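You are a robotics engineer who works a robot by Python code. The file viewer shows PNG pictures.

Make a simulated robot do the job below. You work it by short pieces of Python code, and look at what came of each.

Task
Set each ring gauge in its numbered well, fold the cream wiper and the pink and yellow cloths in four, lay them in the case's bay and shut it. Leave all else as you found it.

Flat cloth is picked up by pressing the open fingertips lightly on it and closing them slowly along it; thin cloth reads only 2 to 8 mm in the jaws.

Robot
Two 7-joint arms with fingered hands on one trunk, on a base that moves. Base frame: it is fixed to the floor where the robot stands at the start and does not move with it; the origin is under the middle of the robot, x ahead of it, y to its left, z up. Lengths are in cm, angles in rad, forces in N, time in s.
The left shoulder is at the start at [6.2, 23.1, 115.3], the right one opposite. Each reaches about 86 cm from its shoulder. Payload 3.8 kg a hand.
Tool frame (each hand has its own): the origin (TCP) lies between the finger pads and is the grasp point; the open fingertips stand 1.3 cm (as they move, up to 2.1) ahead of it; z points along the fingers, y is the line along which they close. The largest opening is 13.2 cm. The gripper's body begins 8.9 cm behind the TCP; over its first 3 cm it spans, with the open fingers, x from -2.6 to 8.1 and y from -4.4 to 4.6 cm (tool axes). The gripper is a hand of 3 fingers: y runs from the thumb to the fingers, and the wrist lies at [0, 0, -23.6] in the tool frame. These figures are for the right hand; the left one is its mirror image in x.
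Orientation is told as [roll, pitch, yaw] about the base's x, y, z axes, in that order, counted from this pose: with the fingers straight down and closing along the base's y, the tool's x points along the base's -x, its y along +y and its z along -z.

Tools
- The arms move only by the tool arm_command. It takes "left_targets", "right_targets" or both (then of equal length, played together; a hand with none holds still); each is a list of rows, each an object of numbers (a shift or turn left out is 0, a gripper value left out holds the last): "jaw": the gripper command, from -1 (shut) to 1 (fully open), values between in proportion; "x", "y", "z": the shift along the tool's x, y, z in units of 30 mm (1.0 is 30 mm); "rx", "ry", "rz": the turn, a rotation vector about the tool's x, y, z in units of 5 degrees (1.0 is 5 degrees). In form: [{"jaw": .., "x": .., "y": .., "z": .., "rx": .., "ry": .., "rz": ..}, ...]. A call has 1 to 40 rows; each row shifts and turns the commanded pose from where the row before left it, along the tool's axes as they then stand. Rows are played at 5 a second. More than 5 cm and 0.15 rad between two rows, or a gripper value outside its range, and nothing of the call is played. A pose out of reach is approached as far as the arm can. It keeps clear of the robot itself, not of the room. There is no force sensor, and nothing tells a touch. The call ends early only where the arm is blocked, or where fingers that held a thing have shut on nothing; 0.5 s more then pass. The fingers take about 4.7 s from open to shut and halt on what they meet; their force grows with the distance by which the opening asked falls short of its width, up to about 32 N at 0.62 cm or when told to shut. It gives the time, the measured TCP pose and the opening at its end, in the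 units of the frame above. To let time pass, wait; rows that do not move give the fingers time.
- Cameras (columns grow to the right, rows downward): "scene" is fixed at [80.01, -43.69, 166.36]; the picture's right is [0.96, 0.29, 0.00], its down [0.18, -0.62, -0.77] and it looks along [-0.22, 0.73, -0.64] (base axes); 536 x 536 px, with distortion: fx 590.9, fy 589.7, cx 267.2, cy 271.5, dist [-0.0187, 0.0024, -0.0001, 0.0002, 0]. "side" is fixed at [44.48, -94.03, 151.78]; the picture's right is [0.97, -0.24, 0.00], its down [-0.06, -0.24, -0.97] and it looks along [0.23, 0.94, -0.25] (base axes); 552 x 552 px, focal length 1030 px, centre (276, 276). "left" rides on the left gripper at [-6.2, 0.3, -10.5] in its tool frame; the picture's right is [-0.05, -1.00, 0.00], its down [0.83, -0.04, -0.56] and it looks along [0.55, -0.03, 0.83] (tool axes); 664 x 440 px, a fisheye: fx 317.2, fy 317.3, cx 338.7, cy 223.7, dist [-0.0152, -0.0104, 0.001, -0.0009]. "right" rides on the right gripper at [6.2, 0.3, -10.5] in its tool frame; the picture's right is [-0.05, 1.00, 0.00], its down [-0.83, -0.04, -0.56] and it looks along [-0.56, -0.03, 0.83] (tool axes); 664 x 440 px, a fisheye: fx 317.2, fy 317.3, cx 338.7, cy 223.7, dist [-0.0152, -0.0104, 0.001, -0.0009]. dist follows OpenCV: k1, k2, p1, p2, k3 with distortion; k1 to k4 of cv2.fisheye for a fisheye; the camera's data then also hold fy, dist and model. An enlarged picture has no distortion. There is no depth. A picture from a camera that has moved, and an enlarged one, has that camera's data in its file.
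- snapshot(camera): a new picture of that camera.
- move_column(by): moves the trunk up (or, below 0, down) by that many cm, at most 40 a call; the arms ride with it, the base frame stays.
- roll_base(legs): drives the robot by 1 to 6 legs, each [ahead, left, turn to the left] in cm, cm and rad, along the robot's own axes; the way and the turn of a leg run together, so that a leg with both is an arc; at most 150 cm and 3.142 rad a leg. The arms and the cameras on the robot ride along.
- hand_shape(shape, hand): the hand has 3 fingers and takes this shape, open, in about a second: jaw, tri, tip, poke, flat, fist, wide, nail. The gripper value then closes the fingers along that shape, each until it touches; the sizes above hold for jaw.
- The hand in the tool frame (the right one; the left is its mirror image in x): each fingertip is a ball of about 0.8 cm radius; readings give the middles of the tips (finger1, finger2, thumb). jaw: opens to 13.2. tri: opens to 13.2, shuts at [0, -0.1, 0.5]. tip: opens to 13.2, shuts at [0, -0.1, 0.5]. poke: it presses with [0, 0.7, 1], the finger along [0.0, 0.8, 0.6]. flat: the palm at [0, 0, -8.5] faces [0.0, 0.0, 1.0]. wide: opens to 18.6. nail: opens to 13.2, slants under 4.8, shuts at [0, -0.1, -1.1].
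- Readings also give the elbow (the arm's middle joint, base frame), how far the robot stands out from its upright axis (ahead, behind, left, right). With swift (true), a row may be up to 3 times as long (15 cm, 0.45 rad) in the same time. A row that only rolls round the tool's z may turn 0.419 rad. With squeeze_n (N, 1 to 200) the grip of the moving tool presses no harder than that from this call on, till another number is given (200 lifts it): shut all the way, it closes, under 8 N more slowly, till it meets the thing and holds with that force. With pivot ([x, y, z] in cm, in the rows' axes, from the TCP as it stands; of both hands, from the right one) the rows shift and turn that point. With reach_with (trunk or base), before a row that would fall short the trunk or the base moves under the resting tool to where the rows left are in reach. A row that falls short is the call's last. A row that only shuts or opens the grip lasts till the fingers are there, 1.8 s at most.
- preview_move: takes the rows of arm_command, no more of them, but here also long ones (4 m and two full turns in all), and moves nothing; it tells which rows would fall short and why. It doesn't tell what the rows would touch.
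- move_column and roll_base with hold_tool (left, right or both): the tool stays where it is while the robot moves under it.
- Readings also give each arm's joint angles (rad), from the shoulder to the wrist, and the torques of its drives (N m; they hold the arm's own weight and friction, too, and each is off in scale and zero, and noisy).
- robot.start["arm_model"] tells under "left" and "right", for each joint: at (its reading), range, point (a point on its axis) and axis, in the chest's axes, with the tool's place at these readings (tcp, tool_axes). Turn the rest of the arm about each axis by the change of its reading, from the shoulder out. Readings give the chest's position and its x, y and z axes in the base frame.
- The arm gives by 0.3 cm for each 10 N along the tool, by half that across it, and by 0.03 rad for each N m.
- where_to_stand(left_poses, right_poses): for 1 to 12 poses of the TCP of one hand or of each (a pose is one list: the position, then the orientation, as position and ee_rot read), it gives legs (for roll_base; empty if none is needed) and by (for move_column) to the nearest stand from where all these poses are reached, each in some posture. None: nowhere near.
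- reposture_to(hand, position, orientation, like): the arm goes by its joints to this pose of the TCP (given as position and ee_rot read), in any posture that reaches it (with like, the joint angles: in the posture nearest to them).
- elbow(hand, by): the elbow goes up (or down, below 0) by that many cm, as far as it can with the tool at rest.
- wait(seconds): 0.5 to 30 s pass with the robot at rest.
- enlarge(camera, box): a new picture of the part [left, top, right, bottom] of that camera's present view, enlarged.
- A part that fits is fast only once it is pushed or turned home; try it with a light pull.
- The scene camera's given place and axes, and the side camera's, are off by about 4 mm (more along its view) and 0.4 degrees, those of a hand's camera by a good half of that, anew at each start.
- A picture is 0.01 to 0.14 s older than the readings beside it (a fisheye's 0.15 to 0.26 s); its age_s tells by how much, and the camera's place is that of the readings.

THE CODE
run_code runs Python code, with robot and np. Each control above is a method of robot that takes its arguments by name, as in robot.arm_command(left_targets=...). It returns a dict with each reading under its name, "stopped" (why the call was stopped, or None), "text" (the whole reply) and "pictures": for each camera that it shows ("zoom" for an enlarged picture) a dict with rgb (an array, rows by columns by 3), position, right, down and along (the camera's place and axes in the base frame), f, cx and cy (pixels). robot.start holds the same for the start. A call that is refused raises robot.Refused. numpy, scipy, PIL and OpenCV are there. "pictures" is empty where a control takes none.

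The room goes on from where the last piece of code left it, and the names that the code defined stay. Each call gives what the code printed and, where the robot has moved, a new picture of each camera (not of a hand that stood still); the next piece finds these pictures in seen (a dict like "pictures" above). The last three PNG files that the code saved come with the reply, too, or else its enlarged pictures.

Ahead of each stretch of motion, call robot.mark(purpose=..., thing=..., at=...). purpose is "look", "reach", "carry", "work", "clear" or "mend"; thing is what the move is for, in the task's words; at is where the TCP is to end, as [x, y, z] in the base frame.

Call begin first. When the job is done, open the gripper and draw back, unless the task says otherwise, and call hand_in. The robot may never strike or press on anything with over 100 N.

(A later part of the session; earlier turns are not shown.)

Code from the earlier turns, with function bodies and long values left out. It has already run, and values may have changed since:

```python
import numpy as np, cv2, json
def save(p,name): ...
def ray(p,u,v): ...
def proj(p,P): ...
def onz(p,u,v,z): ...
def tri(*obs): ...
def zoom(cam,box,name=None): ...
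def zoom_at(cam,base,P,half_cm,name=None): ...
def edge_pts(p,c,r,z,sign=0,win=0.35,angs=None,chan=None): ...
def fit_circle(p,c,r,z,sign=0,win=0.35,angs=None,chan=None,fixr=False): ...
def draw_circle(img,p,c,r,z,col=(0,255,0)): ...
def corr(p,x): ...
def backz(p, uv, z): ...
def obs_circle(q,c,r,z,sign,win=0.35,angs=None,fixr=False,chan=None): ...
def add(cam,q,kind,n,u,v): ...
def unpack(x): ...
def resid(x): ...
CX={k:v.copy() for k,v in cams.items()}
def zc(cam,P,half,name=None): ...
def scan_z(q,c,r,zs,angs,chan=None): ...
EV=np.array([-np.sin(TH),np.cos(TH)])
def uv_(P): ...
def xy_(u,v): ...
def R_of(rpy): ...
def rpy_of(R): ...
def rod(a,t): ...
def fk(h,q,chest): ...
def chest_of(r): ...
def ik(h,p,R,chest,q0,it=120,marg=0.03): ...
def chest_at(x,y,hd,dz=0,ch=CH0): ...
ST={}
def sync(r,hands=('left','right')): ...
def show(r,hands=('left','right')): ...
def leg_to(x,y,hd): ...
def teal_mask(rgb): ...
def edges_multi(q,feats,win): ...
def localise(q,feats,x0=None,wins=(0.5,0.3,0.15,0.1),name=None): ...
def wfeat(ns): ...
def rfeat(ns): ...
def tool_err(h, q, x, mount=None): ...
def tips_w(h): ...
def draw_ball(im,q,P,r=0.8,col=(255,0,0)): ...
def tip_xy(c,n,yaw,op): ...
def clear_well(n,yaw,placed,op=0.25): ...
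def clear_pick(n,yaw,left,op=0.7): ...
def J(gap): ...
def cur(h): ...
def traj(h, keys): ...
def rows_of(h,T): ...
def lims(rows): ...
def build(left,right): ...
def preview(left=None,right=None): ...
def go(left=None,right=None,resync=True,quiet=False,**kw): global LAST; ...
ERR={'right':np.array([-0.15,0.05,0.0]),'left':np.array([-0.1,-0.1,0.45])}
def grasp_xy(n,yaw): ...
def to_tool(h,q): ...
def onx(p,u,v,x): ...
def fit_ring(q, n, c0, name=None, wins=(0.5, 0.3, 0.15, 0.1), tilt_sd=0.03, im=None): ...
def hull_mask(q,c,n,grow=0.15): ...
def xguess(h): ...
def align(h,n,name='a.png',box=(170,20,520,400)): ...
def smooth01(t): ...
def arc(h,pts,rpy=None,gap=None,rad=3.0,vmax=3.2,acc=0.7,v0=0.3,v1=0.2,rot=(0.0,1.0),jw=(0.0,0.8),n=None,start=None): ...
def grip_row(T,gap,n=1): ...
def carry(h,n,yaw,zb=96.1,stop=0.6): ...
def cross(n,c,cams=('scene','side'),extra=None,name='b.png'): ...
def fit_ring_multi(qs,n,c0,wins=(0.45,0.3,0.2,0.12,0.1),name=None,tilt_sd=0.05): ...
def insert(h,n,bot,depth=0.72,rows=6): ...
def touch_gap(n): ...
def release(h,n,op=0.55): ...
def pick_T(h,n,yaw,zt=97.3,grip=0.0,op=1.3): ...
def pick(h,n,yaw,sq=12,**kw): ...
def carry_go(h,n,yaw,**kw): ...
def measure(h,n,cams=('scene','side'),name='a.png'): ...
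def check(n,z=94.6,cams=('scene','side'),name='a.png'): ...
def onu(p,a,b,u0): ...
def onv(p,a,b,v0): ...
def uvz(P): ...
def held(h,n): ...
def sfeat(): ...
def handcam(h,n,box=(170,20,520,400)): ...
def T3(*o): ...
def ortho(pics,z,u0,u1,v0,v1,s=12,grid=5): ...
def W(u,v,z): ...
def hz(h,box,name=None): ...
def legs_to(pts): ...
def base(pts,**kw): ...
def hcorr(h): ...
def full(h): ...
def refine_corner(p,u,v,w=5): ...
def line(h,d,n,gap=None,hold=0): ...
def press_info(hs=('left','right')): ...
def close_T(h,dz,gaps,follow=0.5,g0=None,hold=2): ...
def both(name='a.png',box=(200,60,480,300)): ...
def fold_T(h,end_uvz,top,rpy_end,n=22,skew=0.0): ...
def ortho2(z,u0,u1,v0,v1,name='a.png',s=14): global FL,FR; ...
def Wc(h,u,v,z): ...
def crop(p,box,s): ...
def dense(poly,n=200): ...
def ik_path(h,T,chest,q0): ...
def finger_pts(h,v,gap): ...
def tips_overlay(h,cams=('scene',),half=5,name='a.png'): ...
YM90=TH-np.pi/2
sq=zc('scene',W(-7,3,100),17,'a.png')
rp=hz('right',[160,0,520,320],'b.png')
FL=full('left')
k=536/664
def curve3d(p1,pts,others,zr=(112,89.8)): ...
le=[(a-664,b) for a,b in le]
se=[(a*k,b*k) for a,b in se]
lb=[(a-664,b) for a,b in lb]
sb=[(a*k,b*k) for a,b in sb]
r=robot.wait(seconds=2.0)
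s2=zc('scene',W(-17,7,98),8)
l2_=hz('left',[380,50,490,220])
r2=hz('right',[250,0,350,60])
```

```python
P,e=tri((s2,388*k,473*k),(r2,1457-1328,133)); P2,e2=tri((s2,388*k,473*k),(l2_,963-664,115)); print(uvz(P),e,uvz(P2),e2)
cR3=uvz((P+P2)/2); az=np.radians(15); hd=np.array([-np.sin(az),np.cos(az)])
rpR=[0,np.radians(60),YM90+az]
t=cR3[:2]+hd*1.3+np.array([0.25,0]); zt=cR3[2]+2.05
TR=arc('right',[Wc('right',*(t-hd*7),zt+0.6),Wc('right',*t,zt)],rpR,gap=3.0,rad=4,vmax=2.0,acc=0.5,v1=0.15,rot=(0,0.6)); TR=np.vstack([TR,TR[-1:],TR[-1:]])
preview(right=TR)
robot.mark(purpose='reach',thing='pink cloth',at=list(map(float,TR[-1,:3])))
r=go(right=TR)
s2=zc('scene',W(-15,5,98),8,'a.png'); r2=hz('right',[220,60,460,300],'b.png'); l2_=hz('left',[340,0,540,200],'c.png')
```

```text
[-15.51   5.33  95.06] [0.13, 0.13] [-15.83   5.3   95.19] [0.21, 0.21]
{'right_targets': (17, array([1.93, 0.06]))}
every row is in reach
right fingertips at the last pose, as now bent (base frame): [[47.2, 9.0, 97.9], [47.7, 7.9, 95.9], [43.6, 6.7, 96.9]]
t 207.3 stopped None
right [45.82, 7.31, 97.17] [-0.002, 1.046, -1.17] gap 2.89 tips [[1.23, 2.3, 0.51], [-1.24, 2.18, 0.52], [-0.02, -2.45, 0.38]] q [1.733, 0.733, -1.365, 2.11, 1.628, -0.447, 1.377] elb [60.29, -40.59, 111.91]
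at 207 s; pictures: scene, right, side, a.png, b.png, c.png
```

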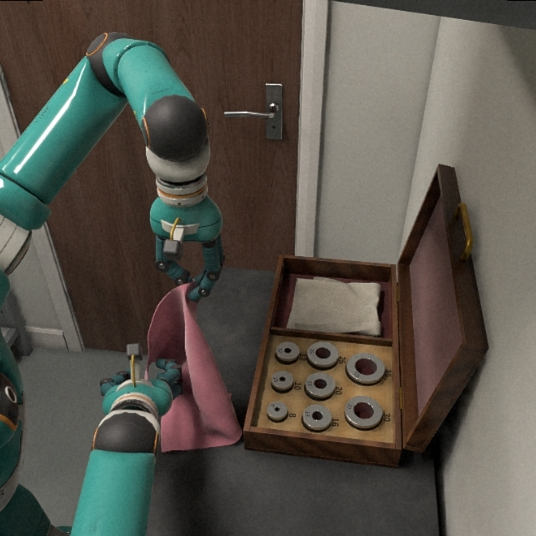

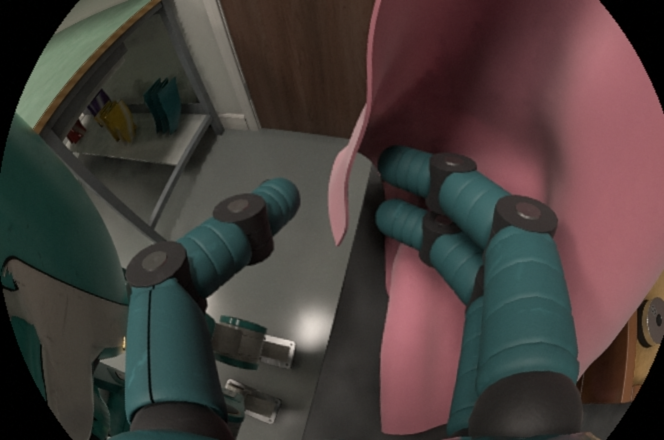

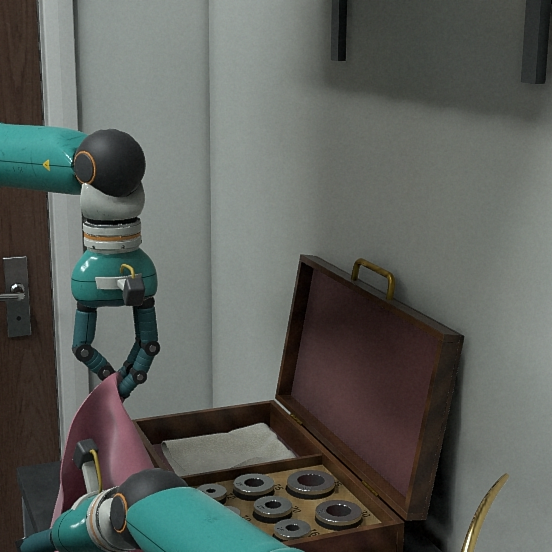

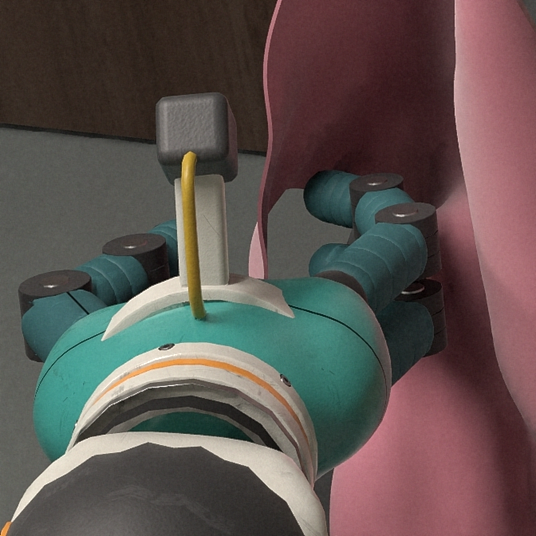

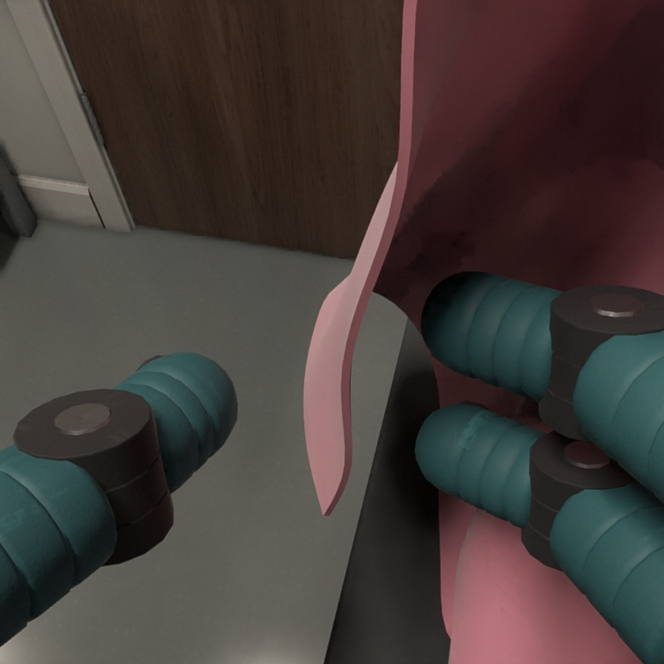

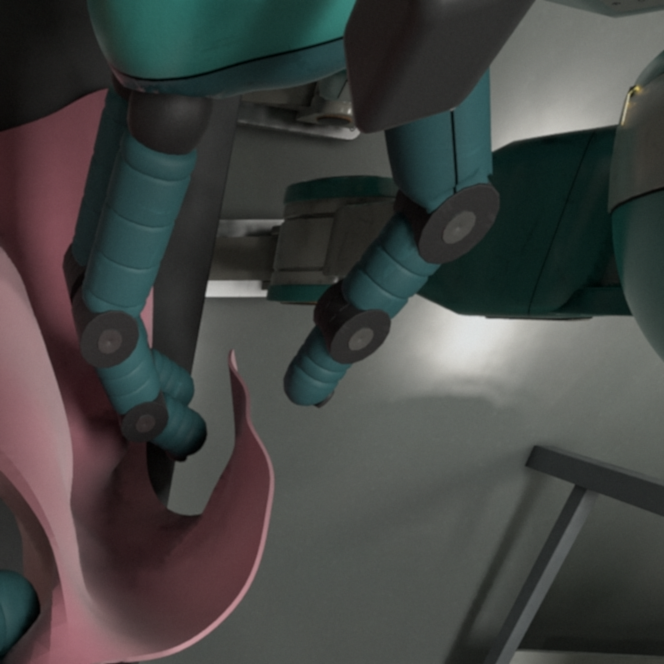

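```python
def in_tool(h,P): return R_of(ST[h+'_ee_rot']).T@(P-np.array(ST[h+'_position'])-ERR[h])
P,e=tri((r2,327,515),(l2_,233,351)); print(uvz(P),e,'tool',in_tool('right',P))
for (a,b) in [(349,440),(348,370),(365,290),(400,190)]:
    o,d=ray(r2,a,b); Pp=o+np.outer(np.linspace(4,16,500),d); D=dense([(233,351),(240,385),(247,415),(262,445),(273,480),(268,530)],300)
    c_=np.min(np.linalg.norm(proj(l2_,Pp)[:,None]-D[None],axis=2),1); i=np.argmin(c_); print(in_tool('right',Pp[i]),round(c_[i],1))
```

```text
[-15.64   5.3   96.5 ] [0.36, 0.36] tool [-1.19 -0.23 -0.73]
[ 0.84  0.41 -2.22] 8.5
[ 1.98  0.43 -2.51] 0.0
[ 3.05  0.64 -2.8 ] 0.2
[ 4.19  0.95 -3.39] 0.3
at 207 s; pictures: none, as the robot has not moved
```

```python
s=np.r_[cur('right'),-1.0]
r=go(right=np.array([s]),squeeze_n=25)
r2=hz('right',[220,60,460,300],'b.png')
rpC=[np.radians(20),0,YM90]
N=30
TL=arc('left',[Wc('left',-10,0,126)],rpC,n=N,rot=(0.2,1))
d0=cur('right')[:3]+ERR['right']-cur('left')[:3]-ERR['left']; d1=np.r_[-EV*20.0,0]
f=smooth01(np.arange(1,N+1)/N*1.1); om=np.arccos(d0@d1/np.linalg.norm(d0)/np.linalg.norm(d1))
D=(np.outer(np.sin((1-f)*om),d0/np.linalg.norm(d0))+np.outer(np.sin(f*om),d1/np.linalg.norm(d1)))/np.sin(om)*((1-f)*np.linalg.norm(d0)+f*20.0)[:,None]
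TR=np.tile(np.r_[cur('right'),-1.0],(N,1)); TR[:,:3]=TL[:,:3]+ERR['left']+D-ERR['right']; TR[:,3:6]+=np.outer(smooth01(np.arange(1,N+1)/N),np.array(rpC)-TR[0,3:6])
print(np.array([np.r_[uvz(a[:3]),uvz(b[:3])] for a,b in zip(TL[::4],TR[::4])]))
preview(left=TL,right=TR)
```

```text
t 209.5 stopped None
right [45.81, 7.29, 97.18] [0.0, 1.047, -1.17] gap 0.0 tips [[1.21, 0.24, 0.63], [-1.17, 0.15, 0.5], [0.06, -0.48, 0.38]] q [1.731, 0.733, -1.365, 2.11, 1.628, -0.447, 1.375] elb [60.29, -40.59, 111.91]
[[ -8.21  10.16 112.23 -15.67   6.25  97.3 ]
 [ -8.36   9.37 113.3  -15.68   3.43  98.66]
 [ -8.66   7.84 115.36 -15.37  -1.97 101.92]
 [ -9.09   5.61 118.38 -14.47  -8.61 107.6 ]
 [ -9.49   3.52 121.2  -12.92 -14.25 114.34]
 [ -9.79   1.95 123.34 -11.2  -17.76 120.53]
 [-10.     0.89 124.77 -10.04 -19.44 124.71]
 [-10.1    0.34 125.5   -9.9  -20.04 125.92]]
{'left_targets': (30, array([1.02, 0.02])), 'right_targets': (30, array([2.35, 0.06]))}
every row is in reach
left fingertips at the last pose, as now bent (base frame): [[52.8, 0.8, 125.1], [52.2, 3.2, 125.2], [51.9, 1.9, 125.1]]
right fingertips at the last pose, as now bent (base frame): [[55.5, -16.9, 125.5], [55.7, -19.3, 125.6], [54.9, -18.2, 125.5]]
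at 210 s; pictures: scene, right, side, b.png
```

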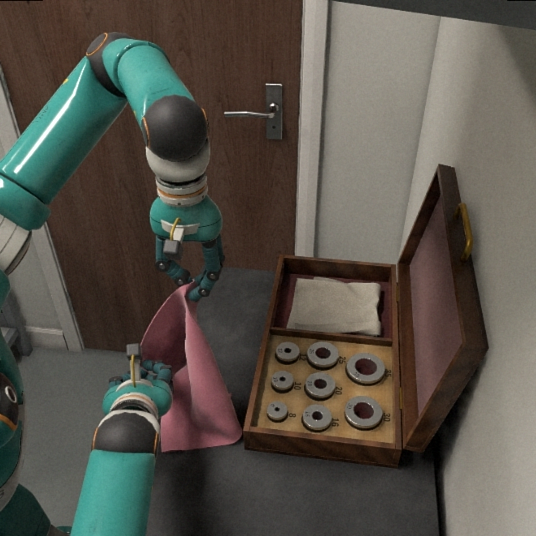

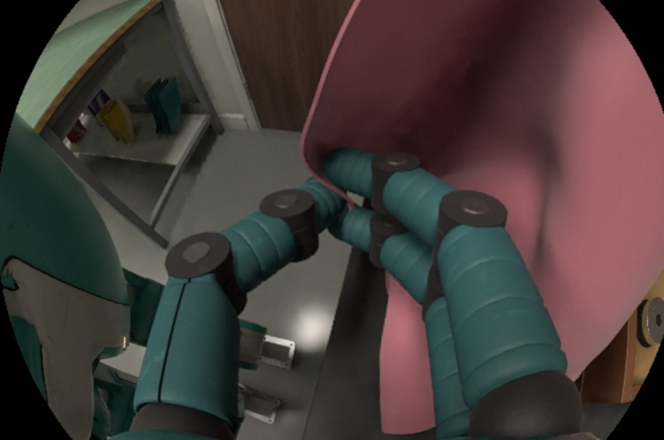

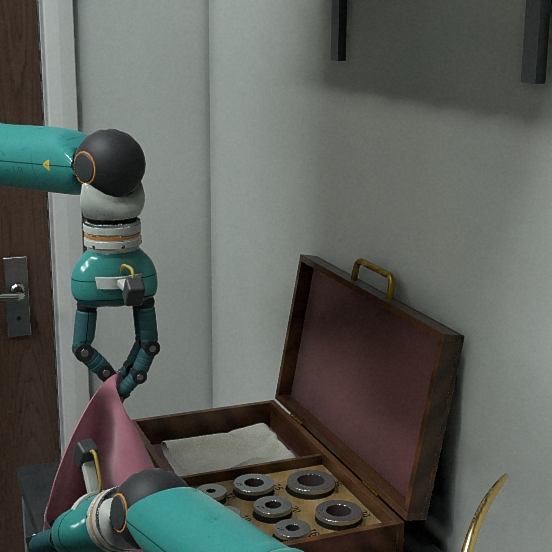

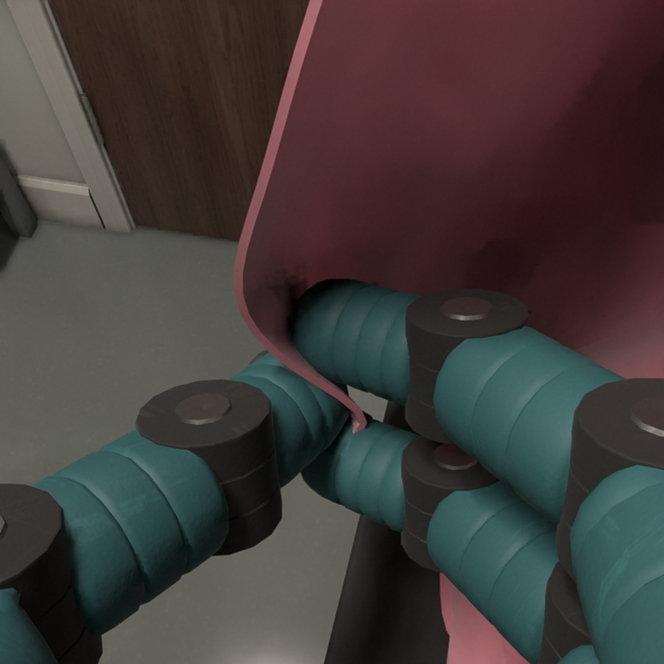

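```python
robot.mark(purpose='carry',thing='pink cloth',at=list(map(float,TR[-1,:3])))
r=go(left=np.vstack([TL,TL[-1:]]),right=TR)
zoom('side',[0,100,330,552],'a.png'); zoom('scene',[0,150,300,536],'b.png');
```

```text
t 216.4 stopped None
left [52.2, 1.94, 125.53] [0.353, -0.003, -1.429] gap 0.0 tips [[-1.23, 0.34, 0.6], [1.25, -0.03, 0.4], [-0.03, -0.41, 0.38]] q [2.765, 1.187, -1.395, 1.925, -0.974, 1.742, -1.749] elb [35.39, 28.0, 138.71]
right [55.27, -18.17, 125.97] [0.347, 0.002, -1.426] gap 0.0 tips [[1.21, 0.11, 0.55], [-1.15, 0.06, 0.41], [0.06, -0.48, 0.38]] q [2.623, 1.112, -1.197, 1.88, 2.114, -1.84, 1.447] elb [48.91, -47.19, 137.31]
at 217 s; pictures: scene, right, left, side, a.png, b.png
```

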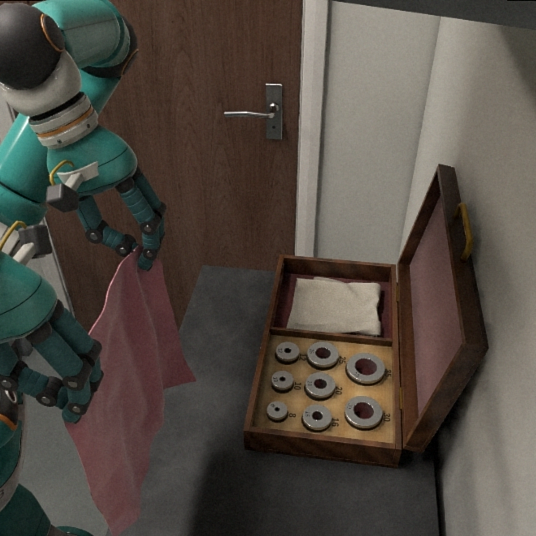

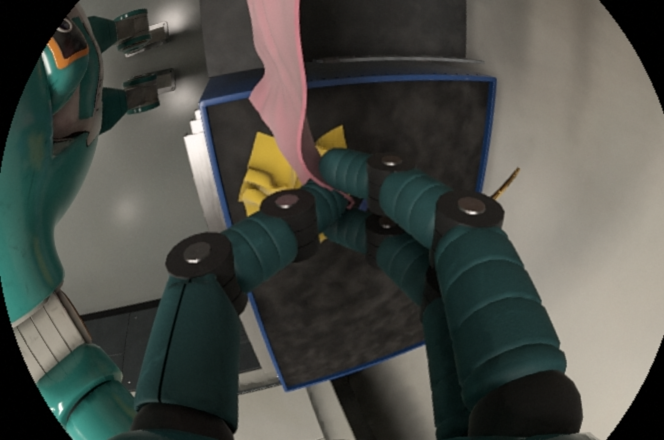

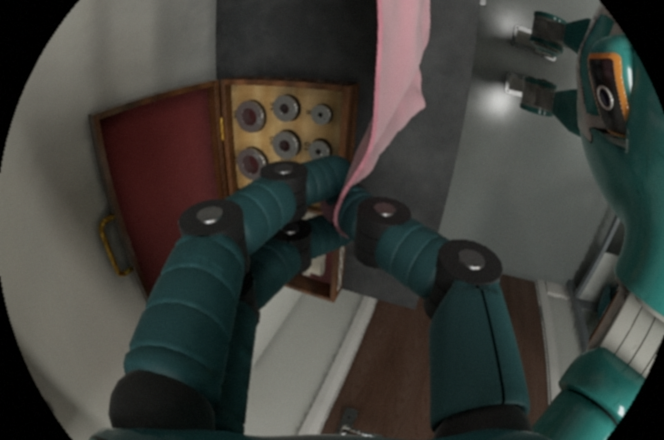

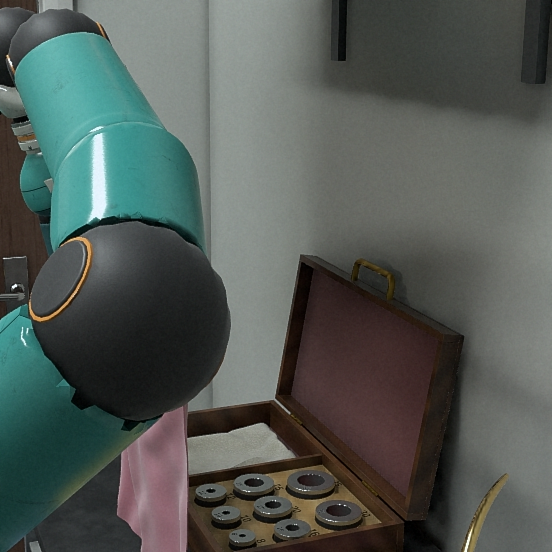

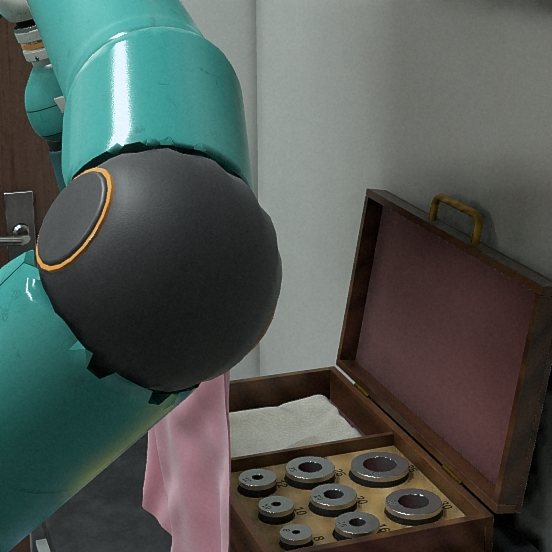

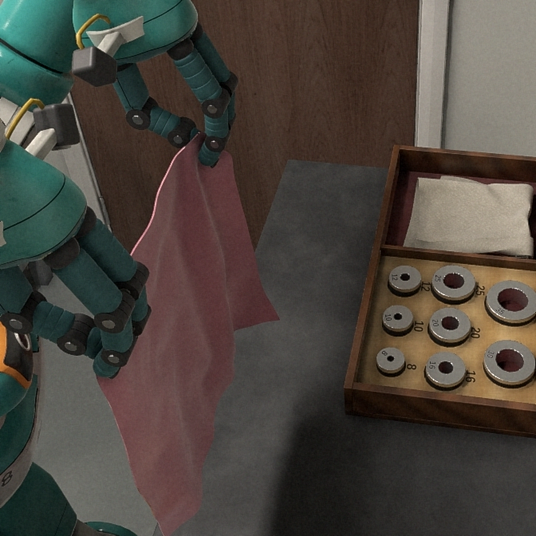

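```python
r=robot.wait(seconds=1.5); sync(r,())
sq=corr(zoom('scene',[40,236,240,536],'a.png'),CX['scene'])
rw=hz('right',[170,0,400,230]); lw=hz('left',[290,0,520,250]); save(np.hstack([rw['rgb'],lw['rgb']]),'b.png')
sd=corr(zoom('side',[80,380,252,552],'c.png'),CX['side'])
```

```text
at 218 s; pictures: scene, side, a.png, b.png, c.png
```

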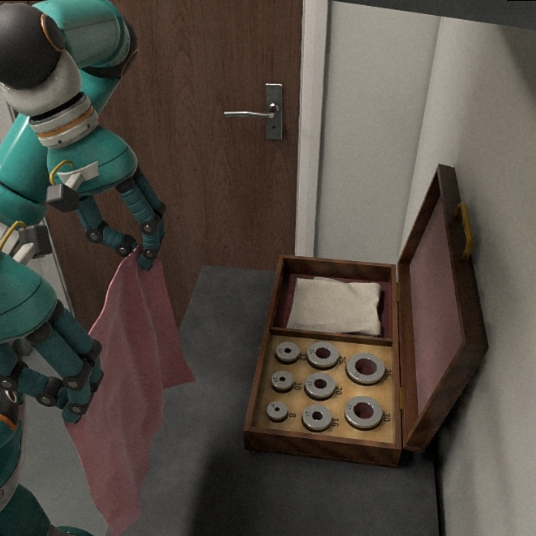

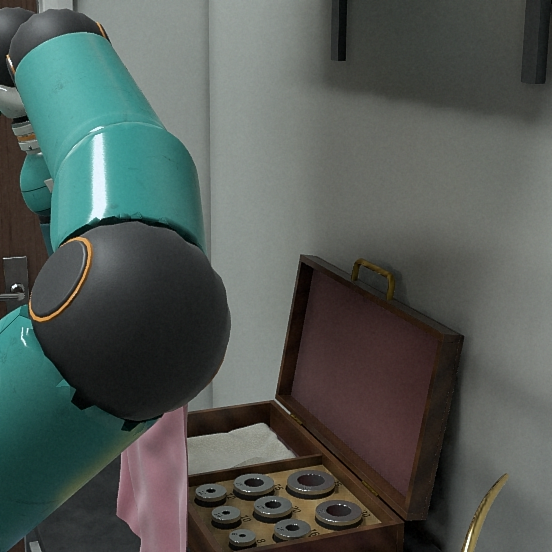

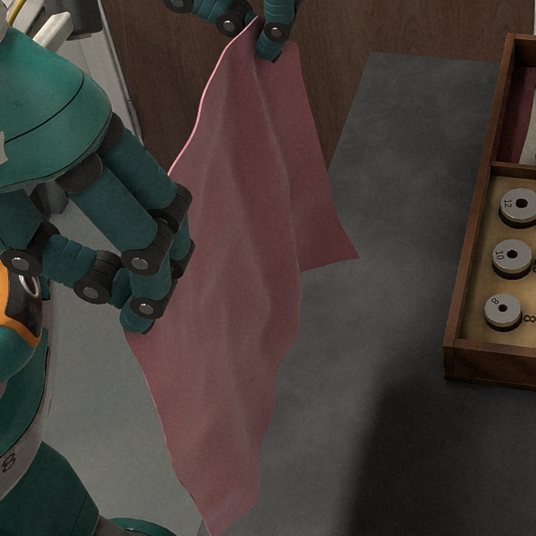

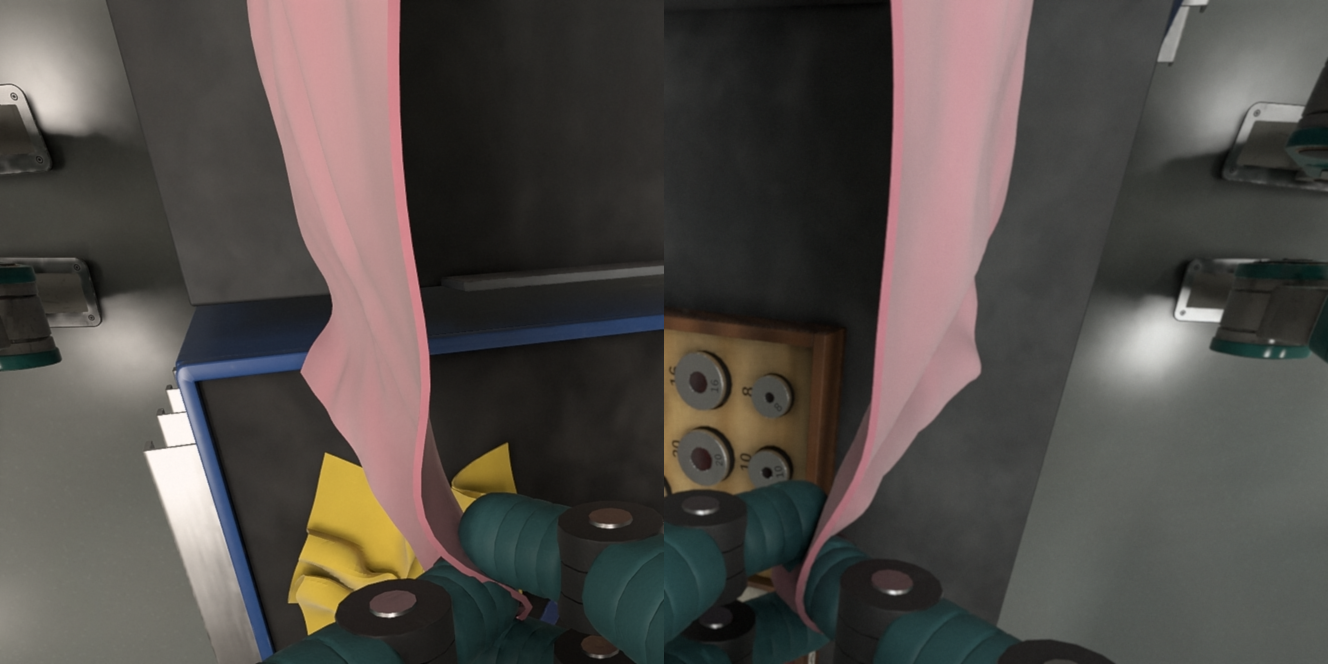

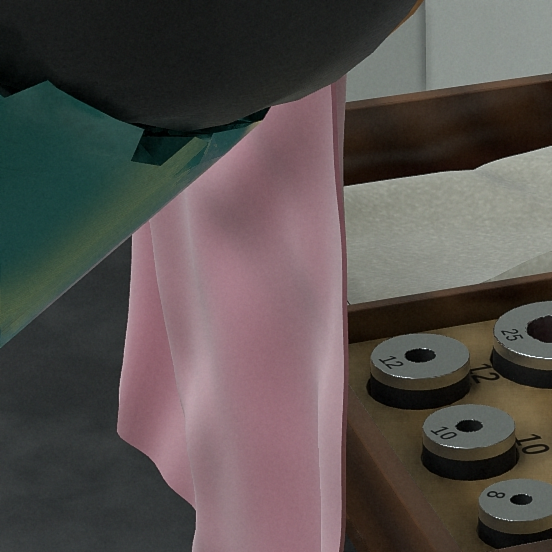

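```python
print('bottom right',T3((sq,211,536),(rw,302,373)))
print('bottom kink',T3((sd,118,433),(lw,316,373)))
for v in (1,2,3): print('bottom left if v',v,uvz(onv(sq,359,259,v)))
print('top left corner',[uvz(onu(sq,298,42,u)) for u in (-10,-9,-8)])
```

```text
bottom right (array([-11.07, -19.96, 100.81]), [0.1, 0.1])
bottom kink (array([-11.1 ,  -0.18, 102.22]), [0.1, 0.1])
bottom left if v 1 [ -6.39   1.   103.45]
bottom left if v 2 [ -6.74   2.   102.18]
bottom left if v 3 [ -7.09   3.   100.91]
top left corner [array([-10.  ,   4.6 , 121.49]), array([ -9.  ,   2.06, 123.63]), array([ -8.  ,  -0.48, 125.78])]
at 218 s; pictures: none, as the robot has not moved
```

```python
rpC=[np.radians(6),0,YM90]
TL=arc('left',[Wc('left',-21.5,0.2,124)],rpC,n=11); TR=arc('right',[Wc('right',-21.5,-20.2,124)],rpC,n=11)
preview(left=TL,right=TR)
```

```text
{'left_targets': (11, array([1.87, 0.03])), 'right_targets': (11, array([1.88, 0.03]))}
every row is in reach
left fingertips at the last pose, as now bent (base frame): [[41.2, -0.5, 123.0], [40.6, 1.8, 123.2], [40.4, 0.5, 123.2]]
right fingertips at the last pose, as now bent (base frame): [[43.8, -18.8, 123.5], [44.0, -21.2, 123.6], [43.3, -20.0, 123.5]]
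at 218 s; pictures: scene, side
```

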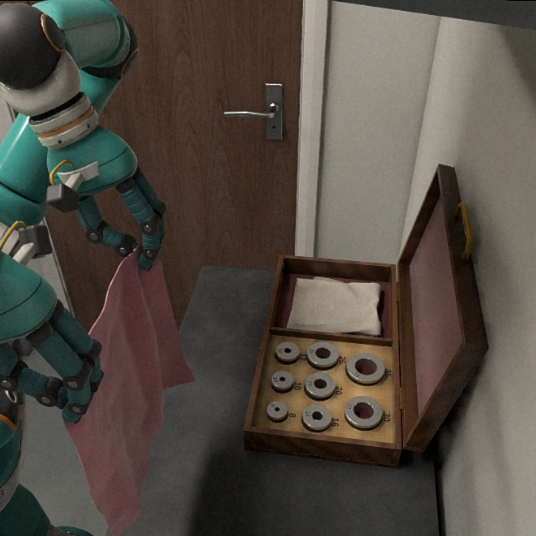

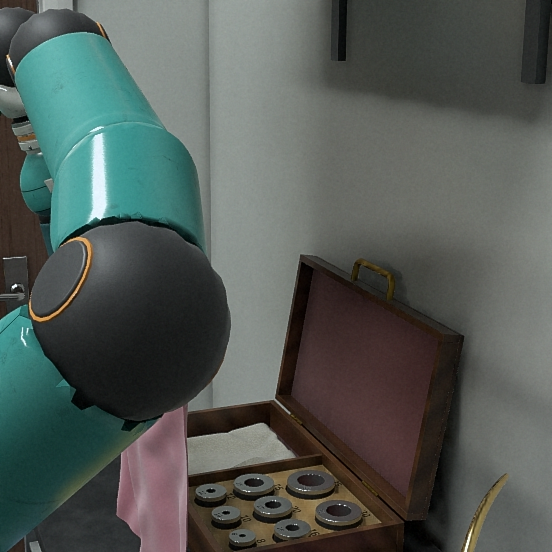

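```python
robot.mark(purpose='carry',thing='pink cloth',at=list(map(float,W(-21.5,-74,124))))
r=go(left=TL,right=TR); print(r['stands out'])
r=base([(-45.7,-64)])
```

```text
t 220.8 stopped None
left [40.69, 0.62, 123.6] [0.105, 0.0, -1.434] gap 0.0 tips [[-1.23, 0.34, 0.6], [1.25, -0.03, 0.4], [-0.01, -0.32, 0.3]] q [2.721, 1.204, -1.196, 2.063, -0.632, 1.796, -1.506] elb [35.4, 28.69, 138.19]
right [43.73, -19.96, 123.99] [0.108, -0.002, -1.431] gap 0.0 tips [[1.21, 0.11, 0.55], [-1.15, 0.06, 0.41], [0.06, -0.48, 0.38]] q [2.686, 1.141, -1.141, 2.028, 2.487, -1.812, 1.674] elb [47.29, -48.11, 138.31]
[31.0, 28.0, 46.0, 45.0]
t 225.7 stopped None
left [47.98, -52.28, 123.63] [0.103, 0.002, -1.438] gap 0.0 tips [[-1.23, 0.34, 0.6], [1.25, -0.03, 0.4], [-0.01, -0.32, 0.3]] q [2.721, 1.204, -1.196, 2.061, -0.632, 1.796, -1.508] elb [42.8, -24.01, 138.19]
right [50.93, -72.86, 123.99] [0.108, 0.002, -1.434] gap 0.0 tips [[1.21, 0.11, 0.55], [-1.15, 0.06, 0.41], [0.06, -0.48, 0.38]] q [2.686, 1.143, -1.141, 2.026, 2.487, -1.812, 1.674] elb [54.32, -100.8, 138.3]
base uv [-45.66 -63.52] heading 7.73 out [31.0, 28.0, 46.0, 45.0]
at 226 s; pictures: scene, right, left, side
```

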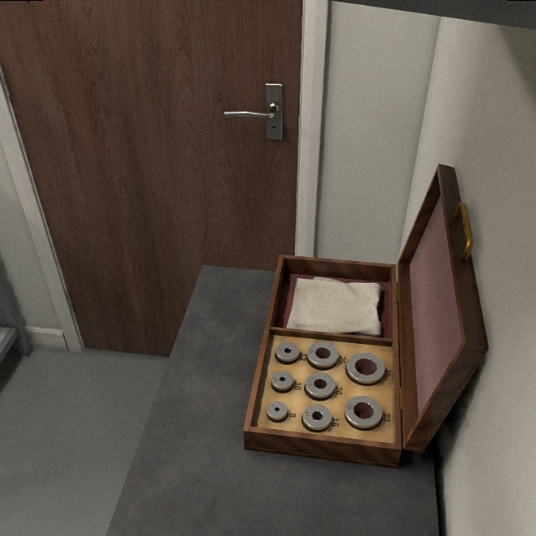

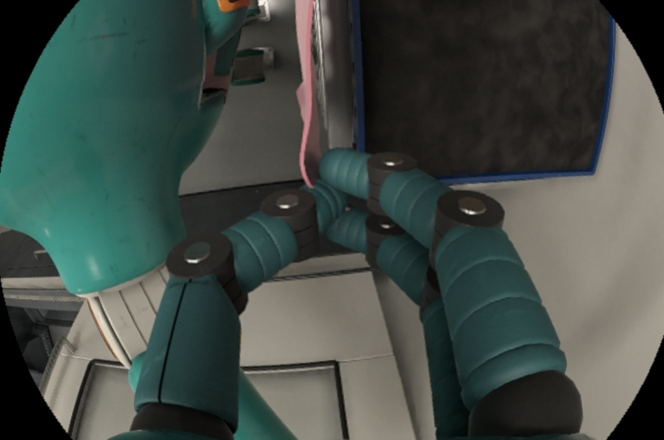

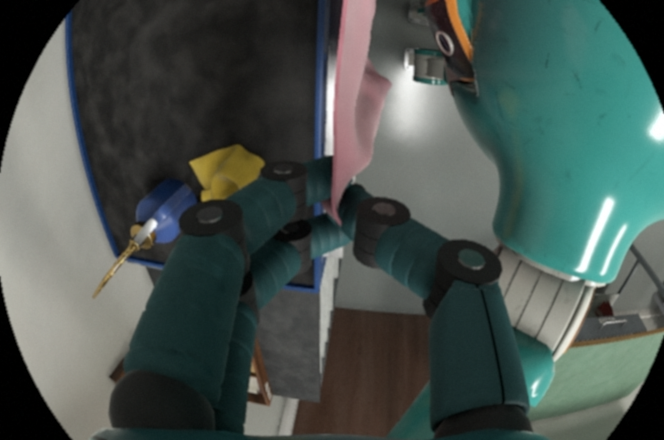

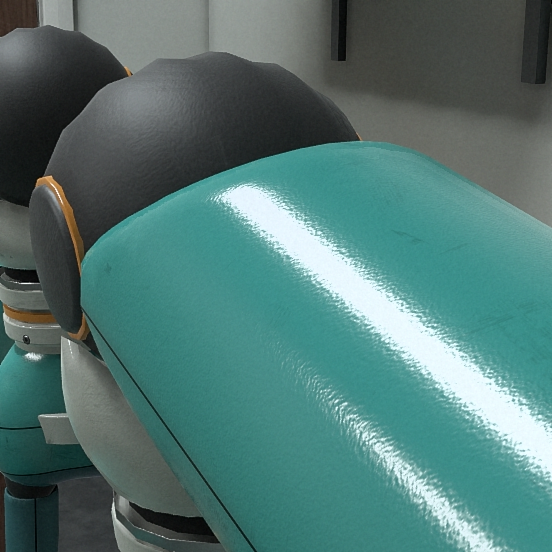

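```python
def pair(pts,vl,vr,rpy,**kw):
    TL=arc('left',[Wc('left',u,vl[min(i,len(vl)-1)],z) for i,(u,z) in enumerate(pts)],rpy,**kw)
    kw=dict(kw); kw['n']=len(TL)
    TR=arc('right',[Wc('right',u,vr[min(i,len(vr)-1)],z) for i,(u,z) in enumerate(pts)],rpy,**kw)
    return np.vstack([TL,TL[-1:]]),np.vstack([TR,TR[-1:]])
TL,TR=pair([(-21.5,115),(-9,110),(4,102),(14.5,99.8)],[-55.2],[-75.8],[0,0,YM90],rad=[5,6,6],vmax=2.0,acc=0.45,rot=(0,0.5))
print(np.array([uvz(p) for p in TL[::3,:3]])); preview(left=TL,right=TR)
robot.mark(purpose='work',thing='pink cloth',at=list(map(float,TR[-1,:3])))
r=go(left=TL,right=TR)
FR,FL=full('right'),full('left'); rw=hz('right',[0,0,340,260]); lw=hz('left',[330,0,664,260])
save(np.hstack([rw['rgb'],lw['rgb']]),'b.png')
save(np.hstack([ortho([lw,FL],96.3,-18,20,-68,-44,s=18),ortho([rw,FR],96.3,-18,20,-86,-62,s=18)]),'a.png')
```

```text
[[-21.79 -52.98 123.12]
 [-21.69 -53.91 118.98]
 [-19.08 -54.84 113.9 ]
 [-13.67 -54.91 111.39]
 [ -8.26 -54.91 108.85]
 [ -3.08 -54.91 105.87]
 [  2.12 -54.91 102.91]
 [  7.73 -54.91 100.84]
 [ 12.42 -54.91  99.79]
 [ 14.39 -54.91  99.38]]
{'left_targets': (29, array([1.99, 0.01])), 'right_targets': (29, array([2.  , 0.01]))}
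every row is in reach
left fingertips at the last pose, as now bent (base frame): [[84.6, -50.3, 98.8], [84.0, -48.0, 99.0], [83.7, -49.2, 99.1]]
right fingertips at the last pose, as now bent (base frame): [[87.1, -68.7, 99.3], [87.4, -71.1, 99.4], [86.7, -70.0, 99.4]]
t 233.0 stopped None
left [84.11, -49.13, 99.35] [0.004, 0.004, -1.432] gap 0.0 tips [[-1.23, 0.34, 0.6], [1.25, -0.03, 0.4], [-0.03, -0.35, 0.36]] q [2.101, 0.723, -1.543, 1.103, -1.262, 1.55, -2.323] elb [59.08, -32.7, 122.69]
right [87.24, -69.92, 99.78] [-0.002, -0.007, -1.436] gap 0.0 tips [[1.21, 0.11, 0.55], [-1.15, 0.06, 0.41], [0.06, -0.48, 0.38]] q [2.063, 0.764, -1.477, 1.105, 1.831, -1.597, 0.773] elb [66.71, -91.48, 122.0]
at 233 s; pictures: scene, right, left, side, b.png, a.png
```

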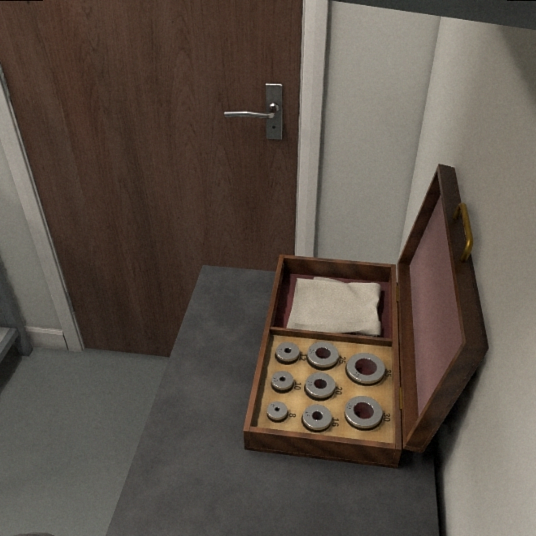

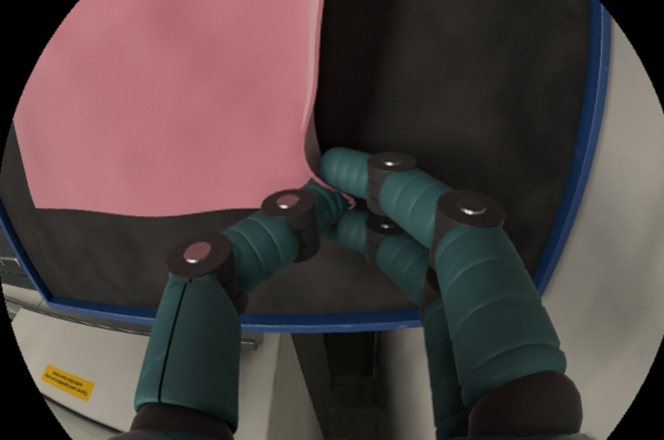

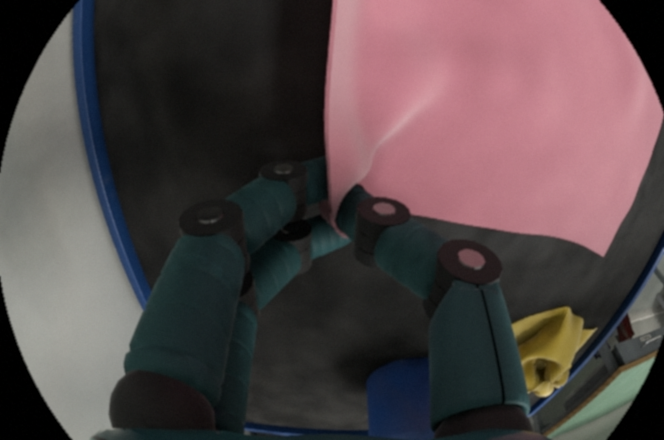

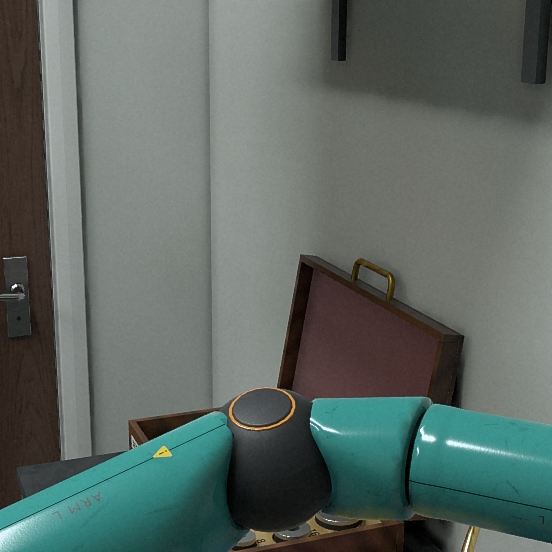

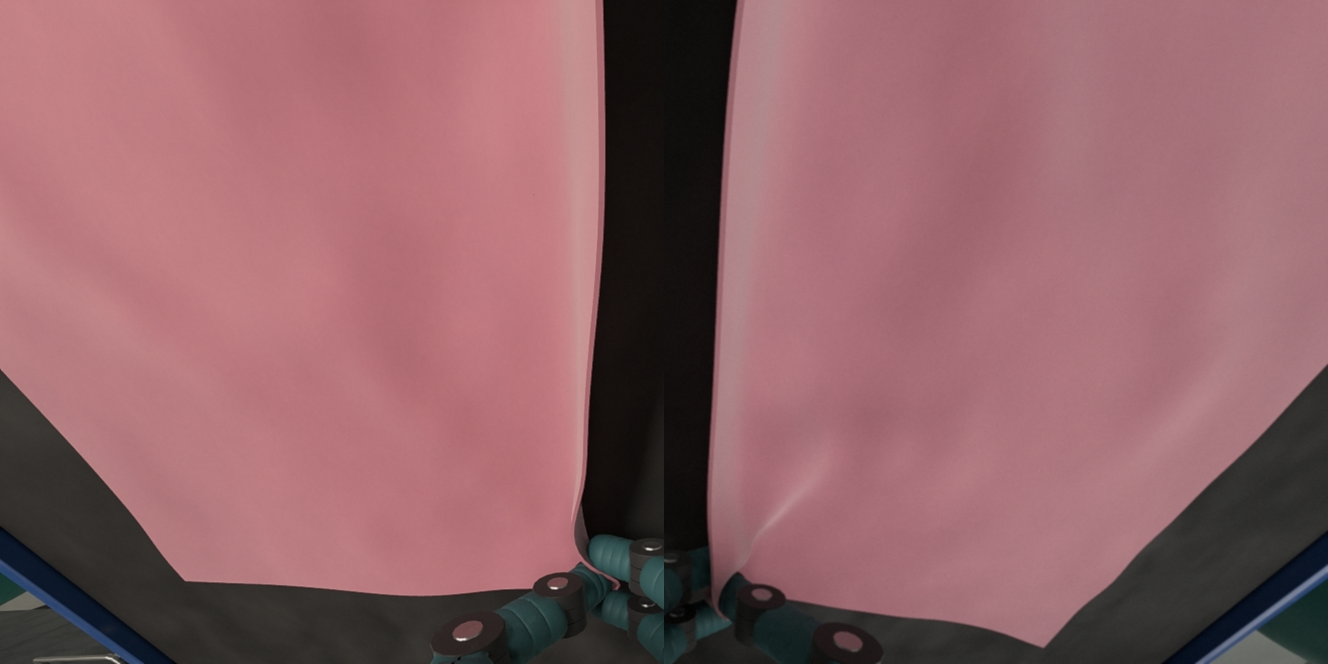

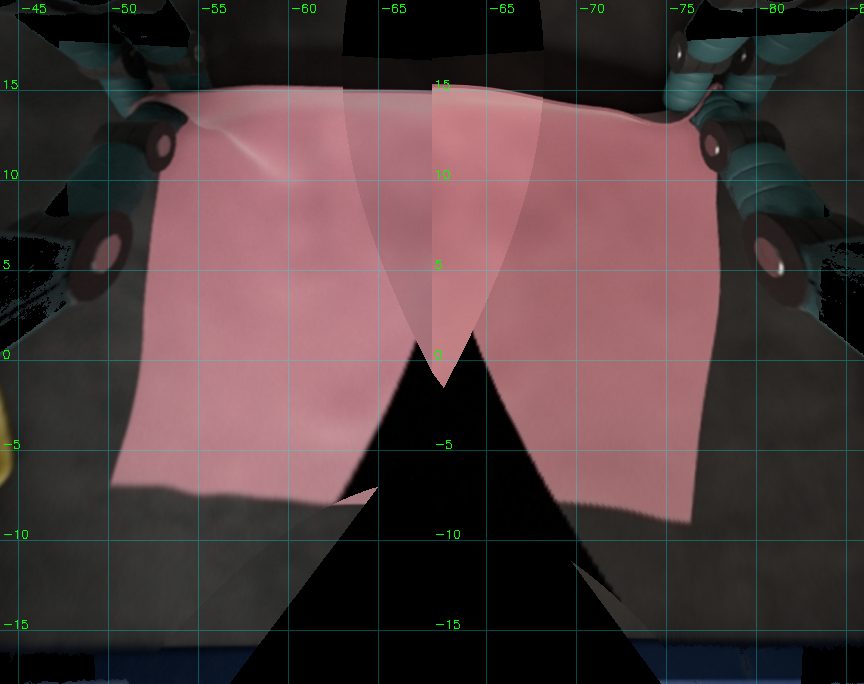

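```python
rp=[np.radians(15),0,YM90]
TL=fold_T('left',(-4.7,-53.5,98.5),6.0,rp,n=20); TR=fold_T('right',(-7.2,-75.0,98.5),6.3,rp,n=20)
preview(left=TL,right=TR)
robot.mark(purpose='work',thing='pink cloth',at=list(map(float,TR[-1,:3])))
r=go(left=TL,right=TR)
FR,FL=full('right'),full('left'); rw=hz('right',[180,0,600,300]); lw=hz('left',[70,0,490,300])
save(np.hstack([rw['rgb'],lw['rgb']]),'b.png')
save(np.hstack([ortho([lw,FL],96.3,-16,12,-68,-44,s=20),ortho([rw,FR],96.3,-16,12,-86,-62,s=20)]),'a.png')
```

```text
{'left_targets': (22, array([1.68, 0.03])), 'right_targets': (22, array([1.89, 0.03]))}
every row is in reach
left fingertips at the last pose, as now bent (base frame): [[65.5, -51.4, 97.7], [64.8, -49.1, 97.8], [64.6, -50.3, 97.8]]
right fingertips at the last pose, as now bent (base frame): [[65.7, -71.1, 98.0], [65.9, -73.5, 98.1], [65.3, -72.4, 97.9]]
t 238.0 stopped None
left [64.8, -50.43, 98.23] [0.257, -0.003, -1.433] gap 0.0 tips [[-1.23, 0.34, 0.6], [1.25, -0.03, 0.4], [0.05, -0.38, 0.39]] q [2.19, 1.117, -1.552, 2.269, -1.525, 1.339, -1.515] elb [51.9, -22.71, 127.18]
right [65.61, -72.2, 98.51] [0.262, 0.011, -1.424] gap 0.0 tips [[1.21, 0.11, 0.55], [-1.15, 0.06, 0.41], [0.06, -0.48, 0.38]] q [2.122, 1.152, -1.449, 2.351, 1.606, -1.395, 1.658] elb [62.22, -102.7, 125.9]
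at 238 s; pictures: scene, right, left, side, b.png, a.png
```

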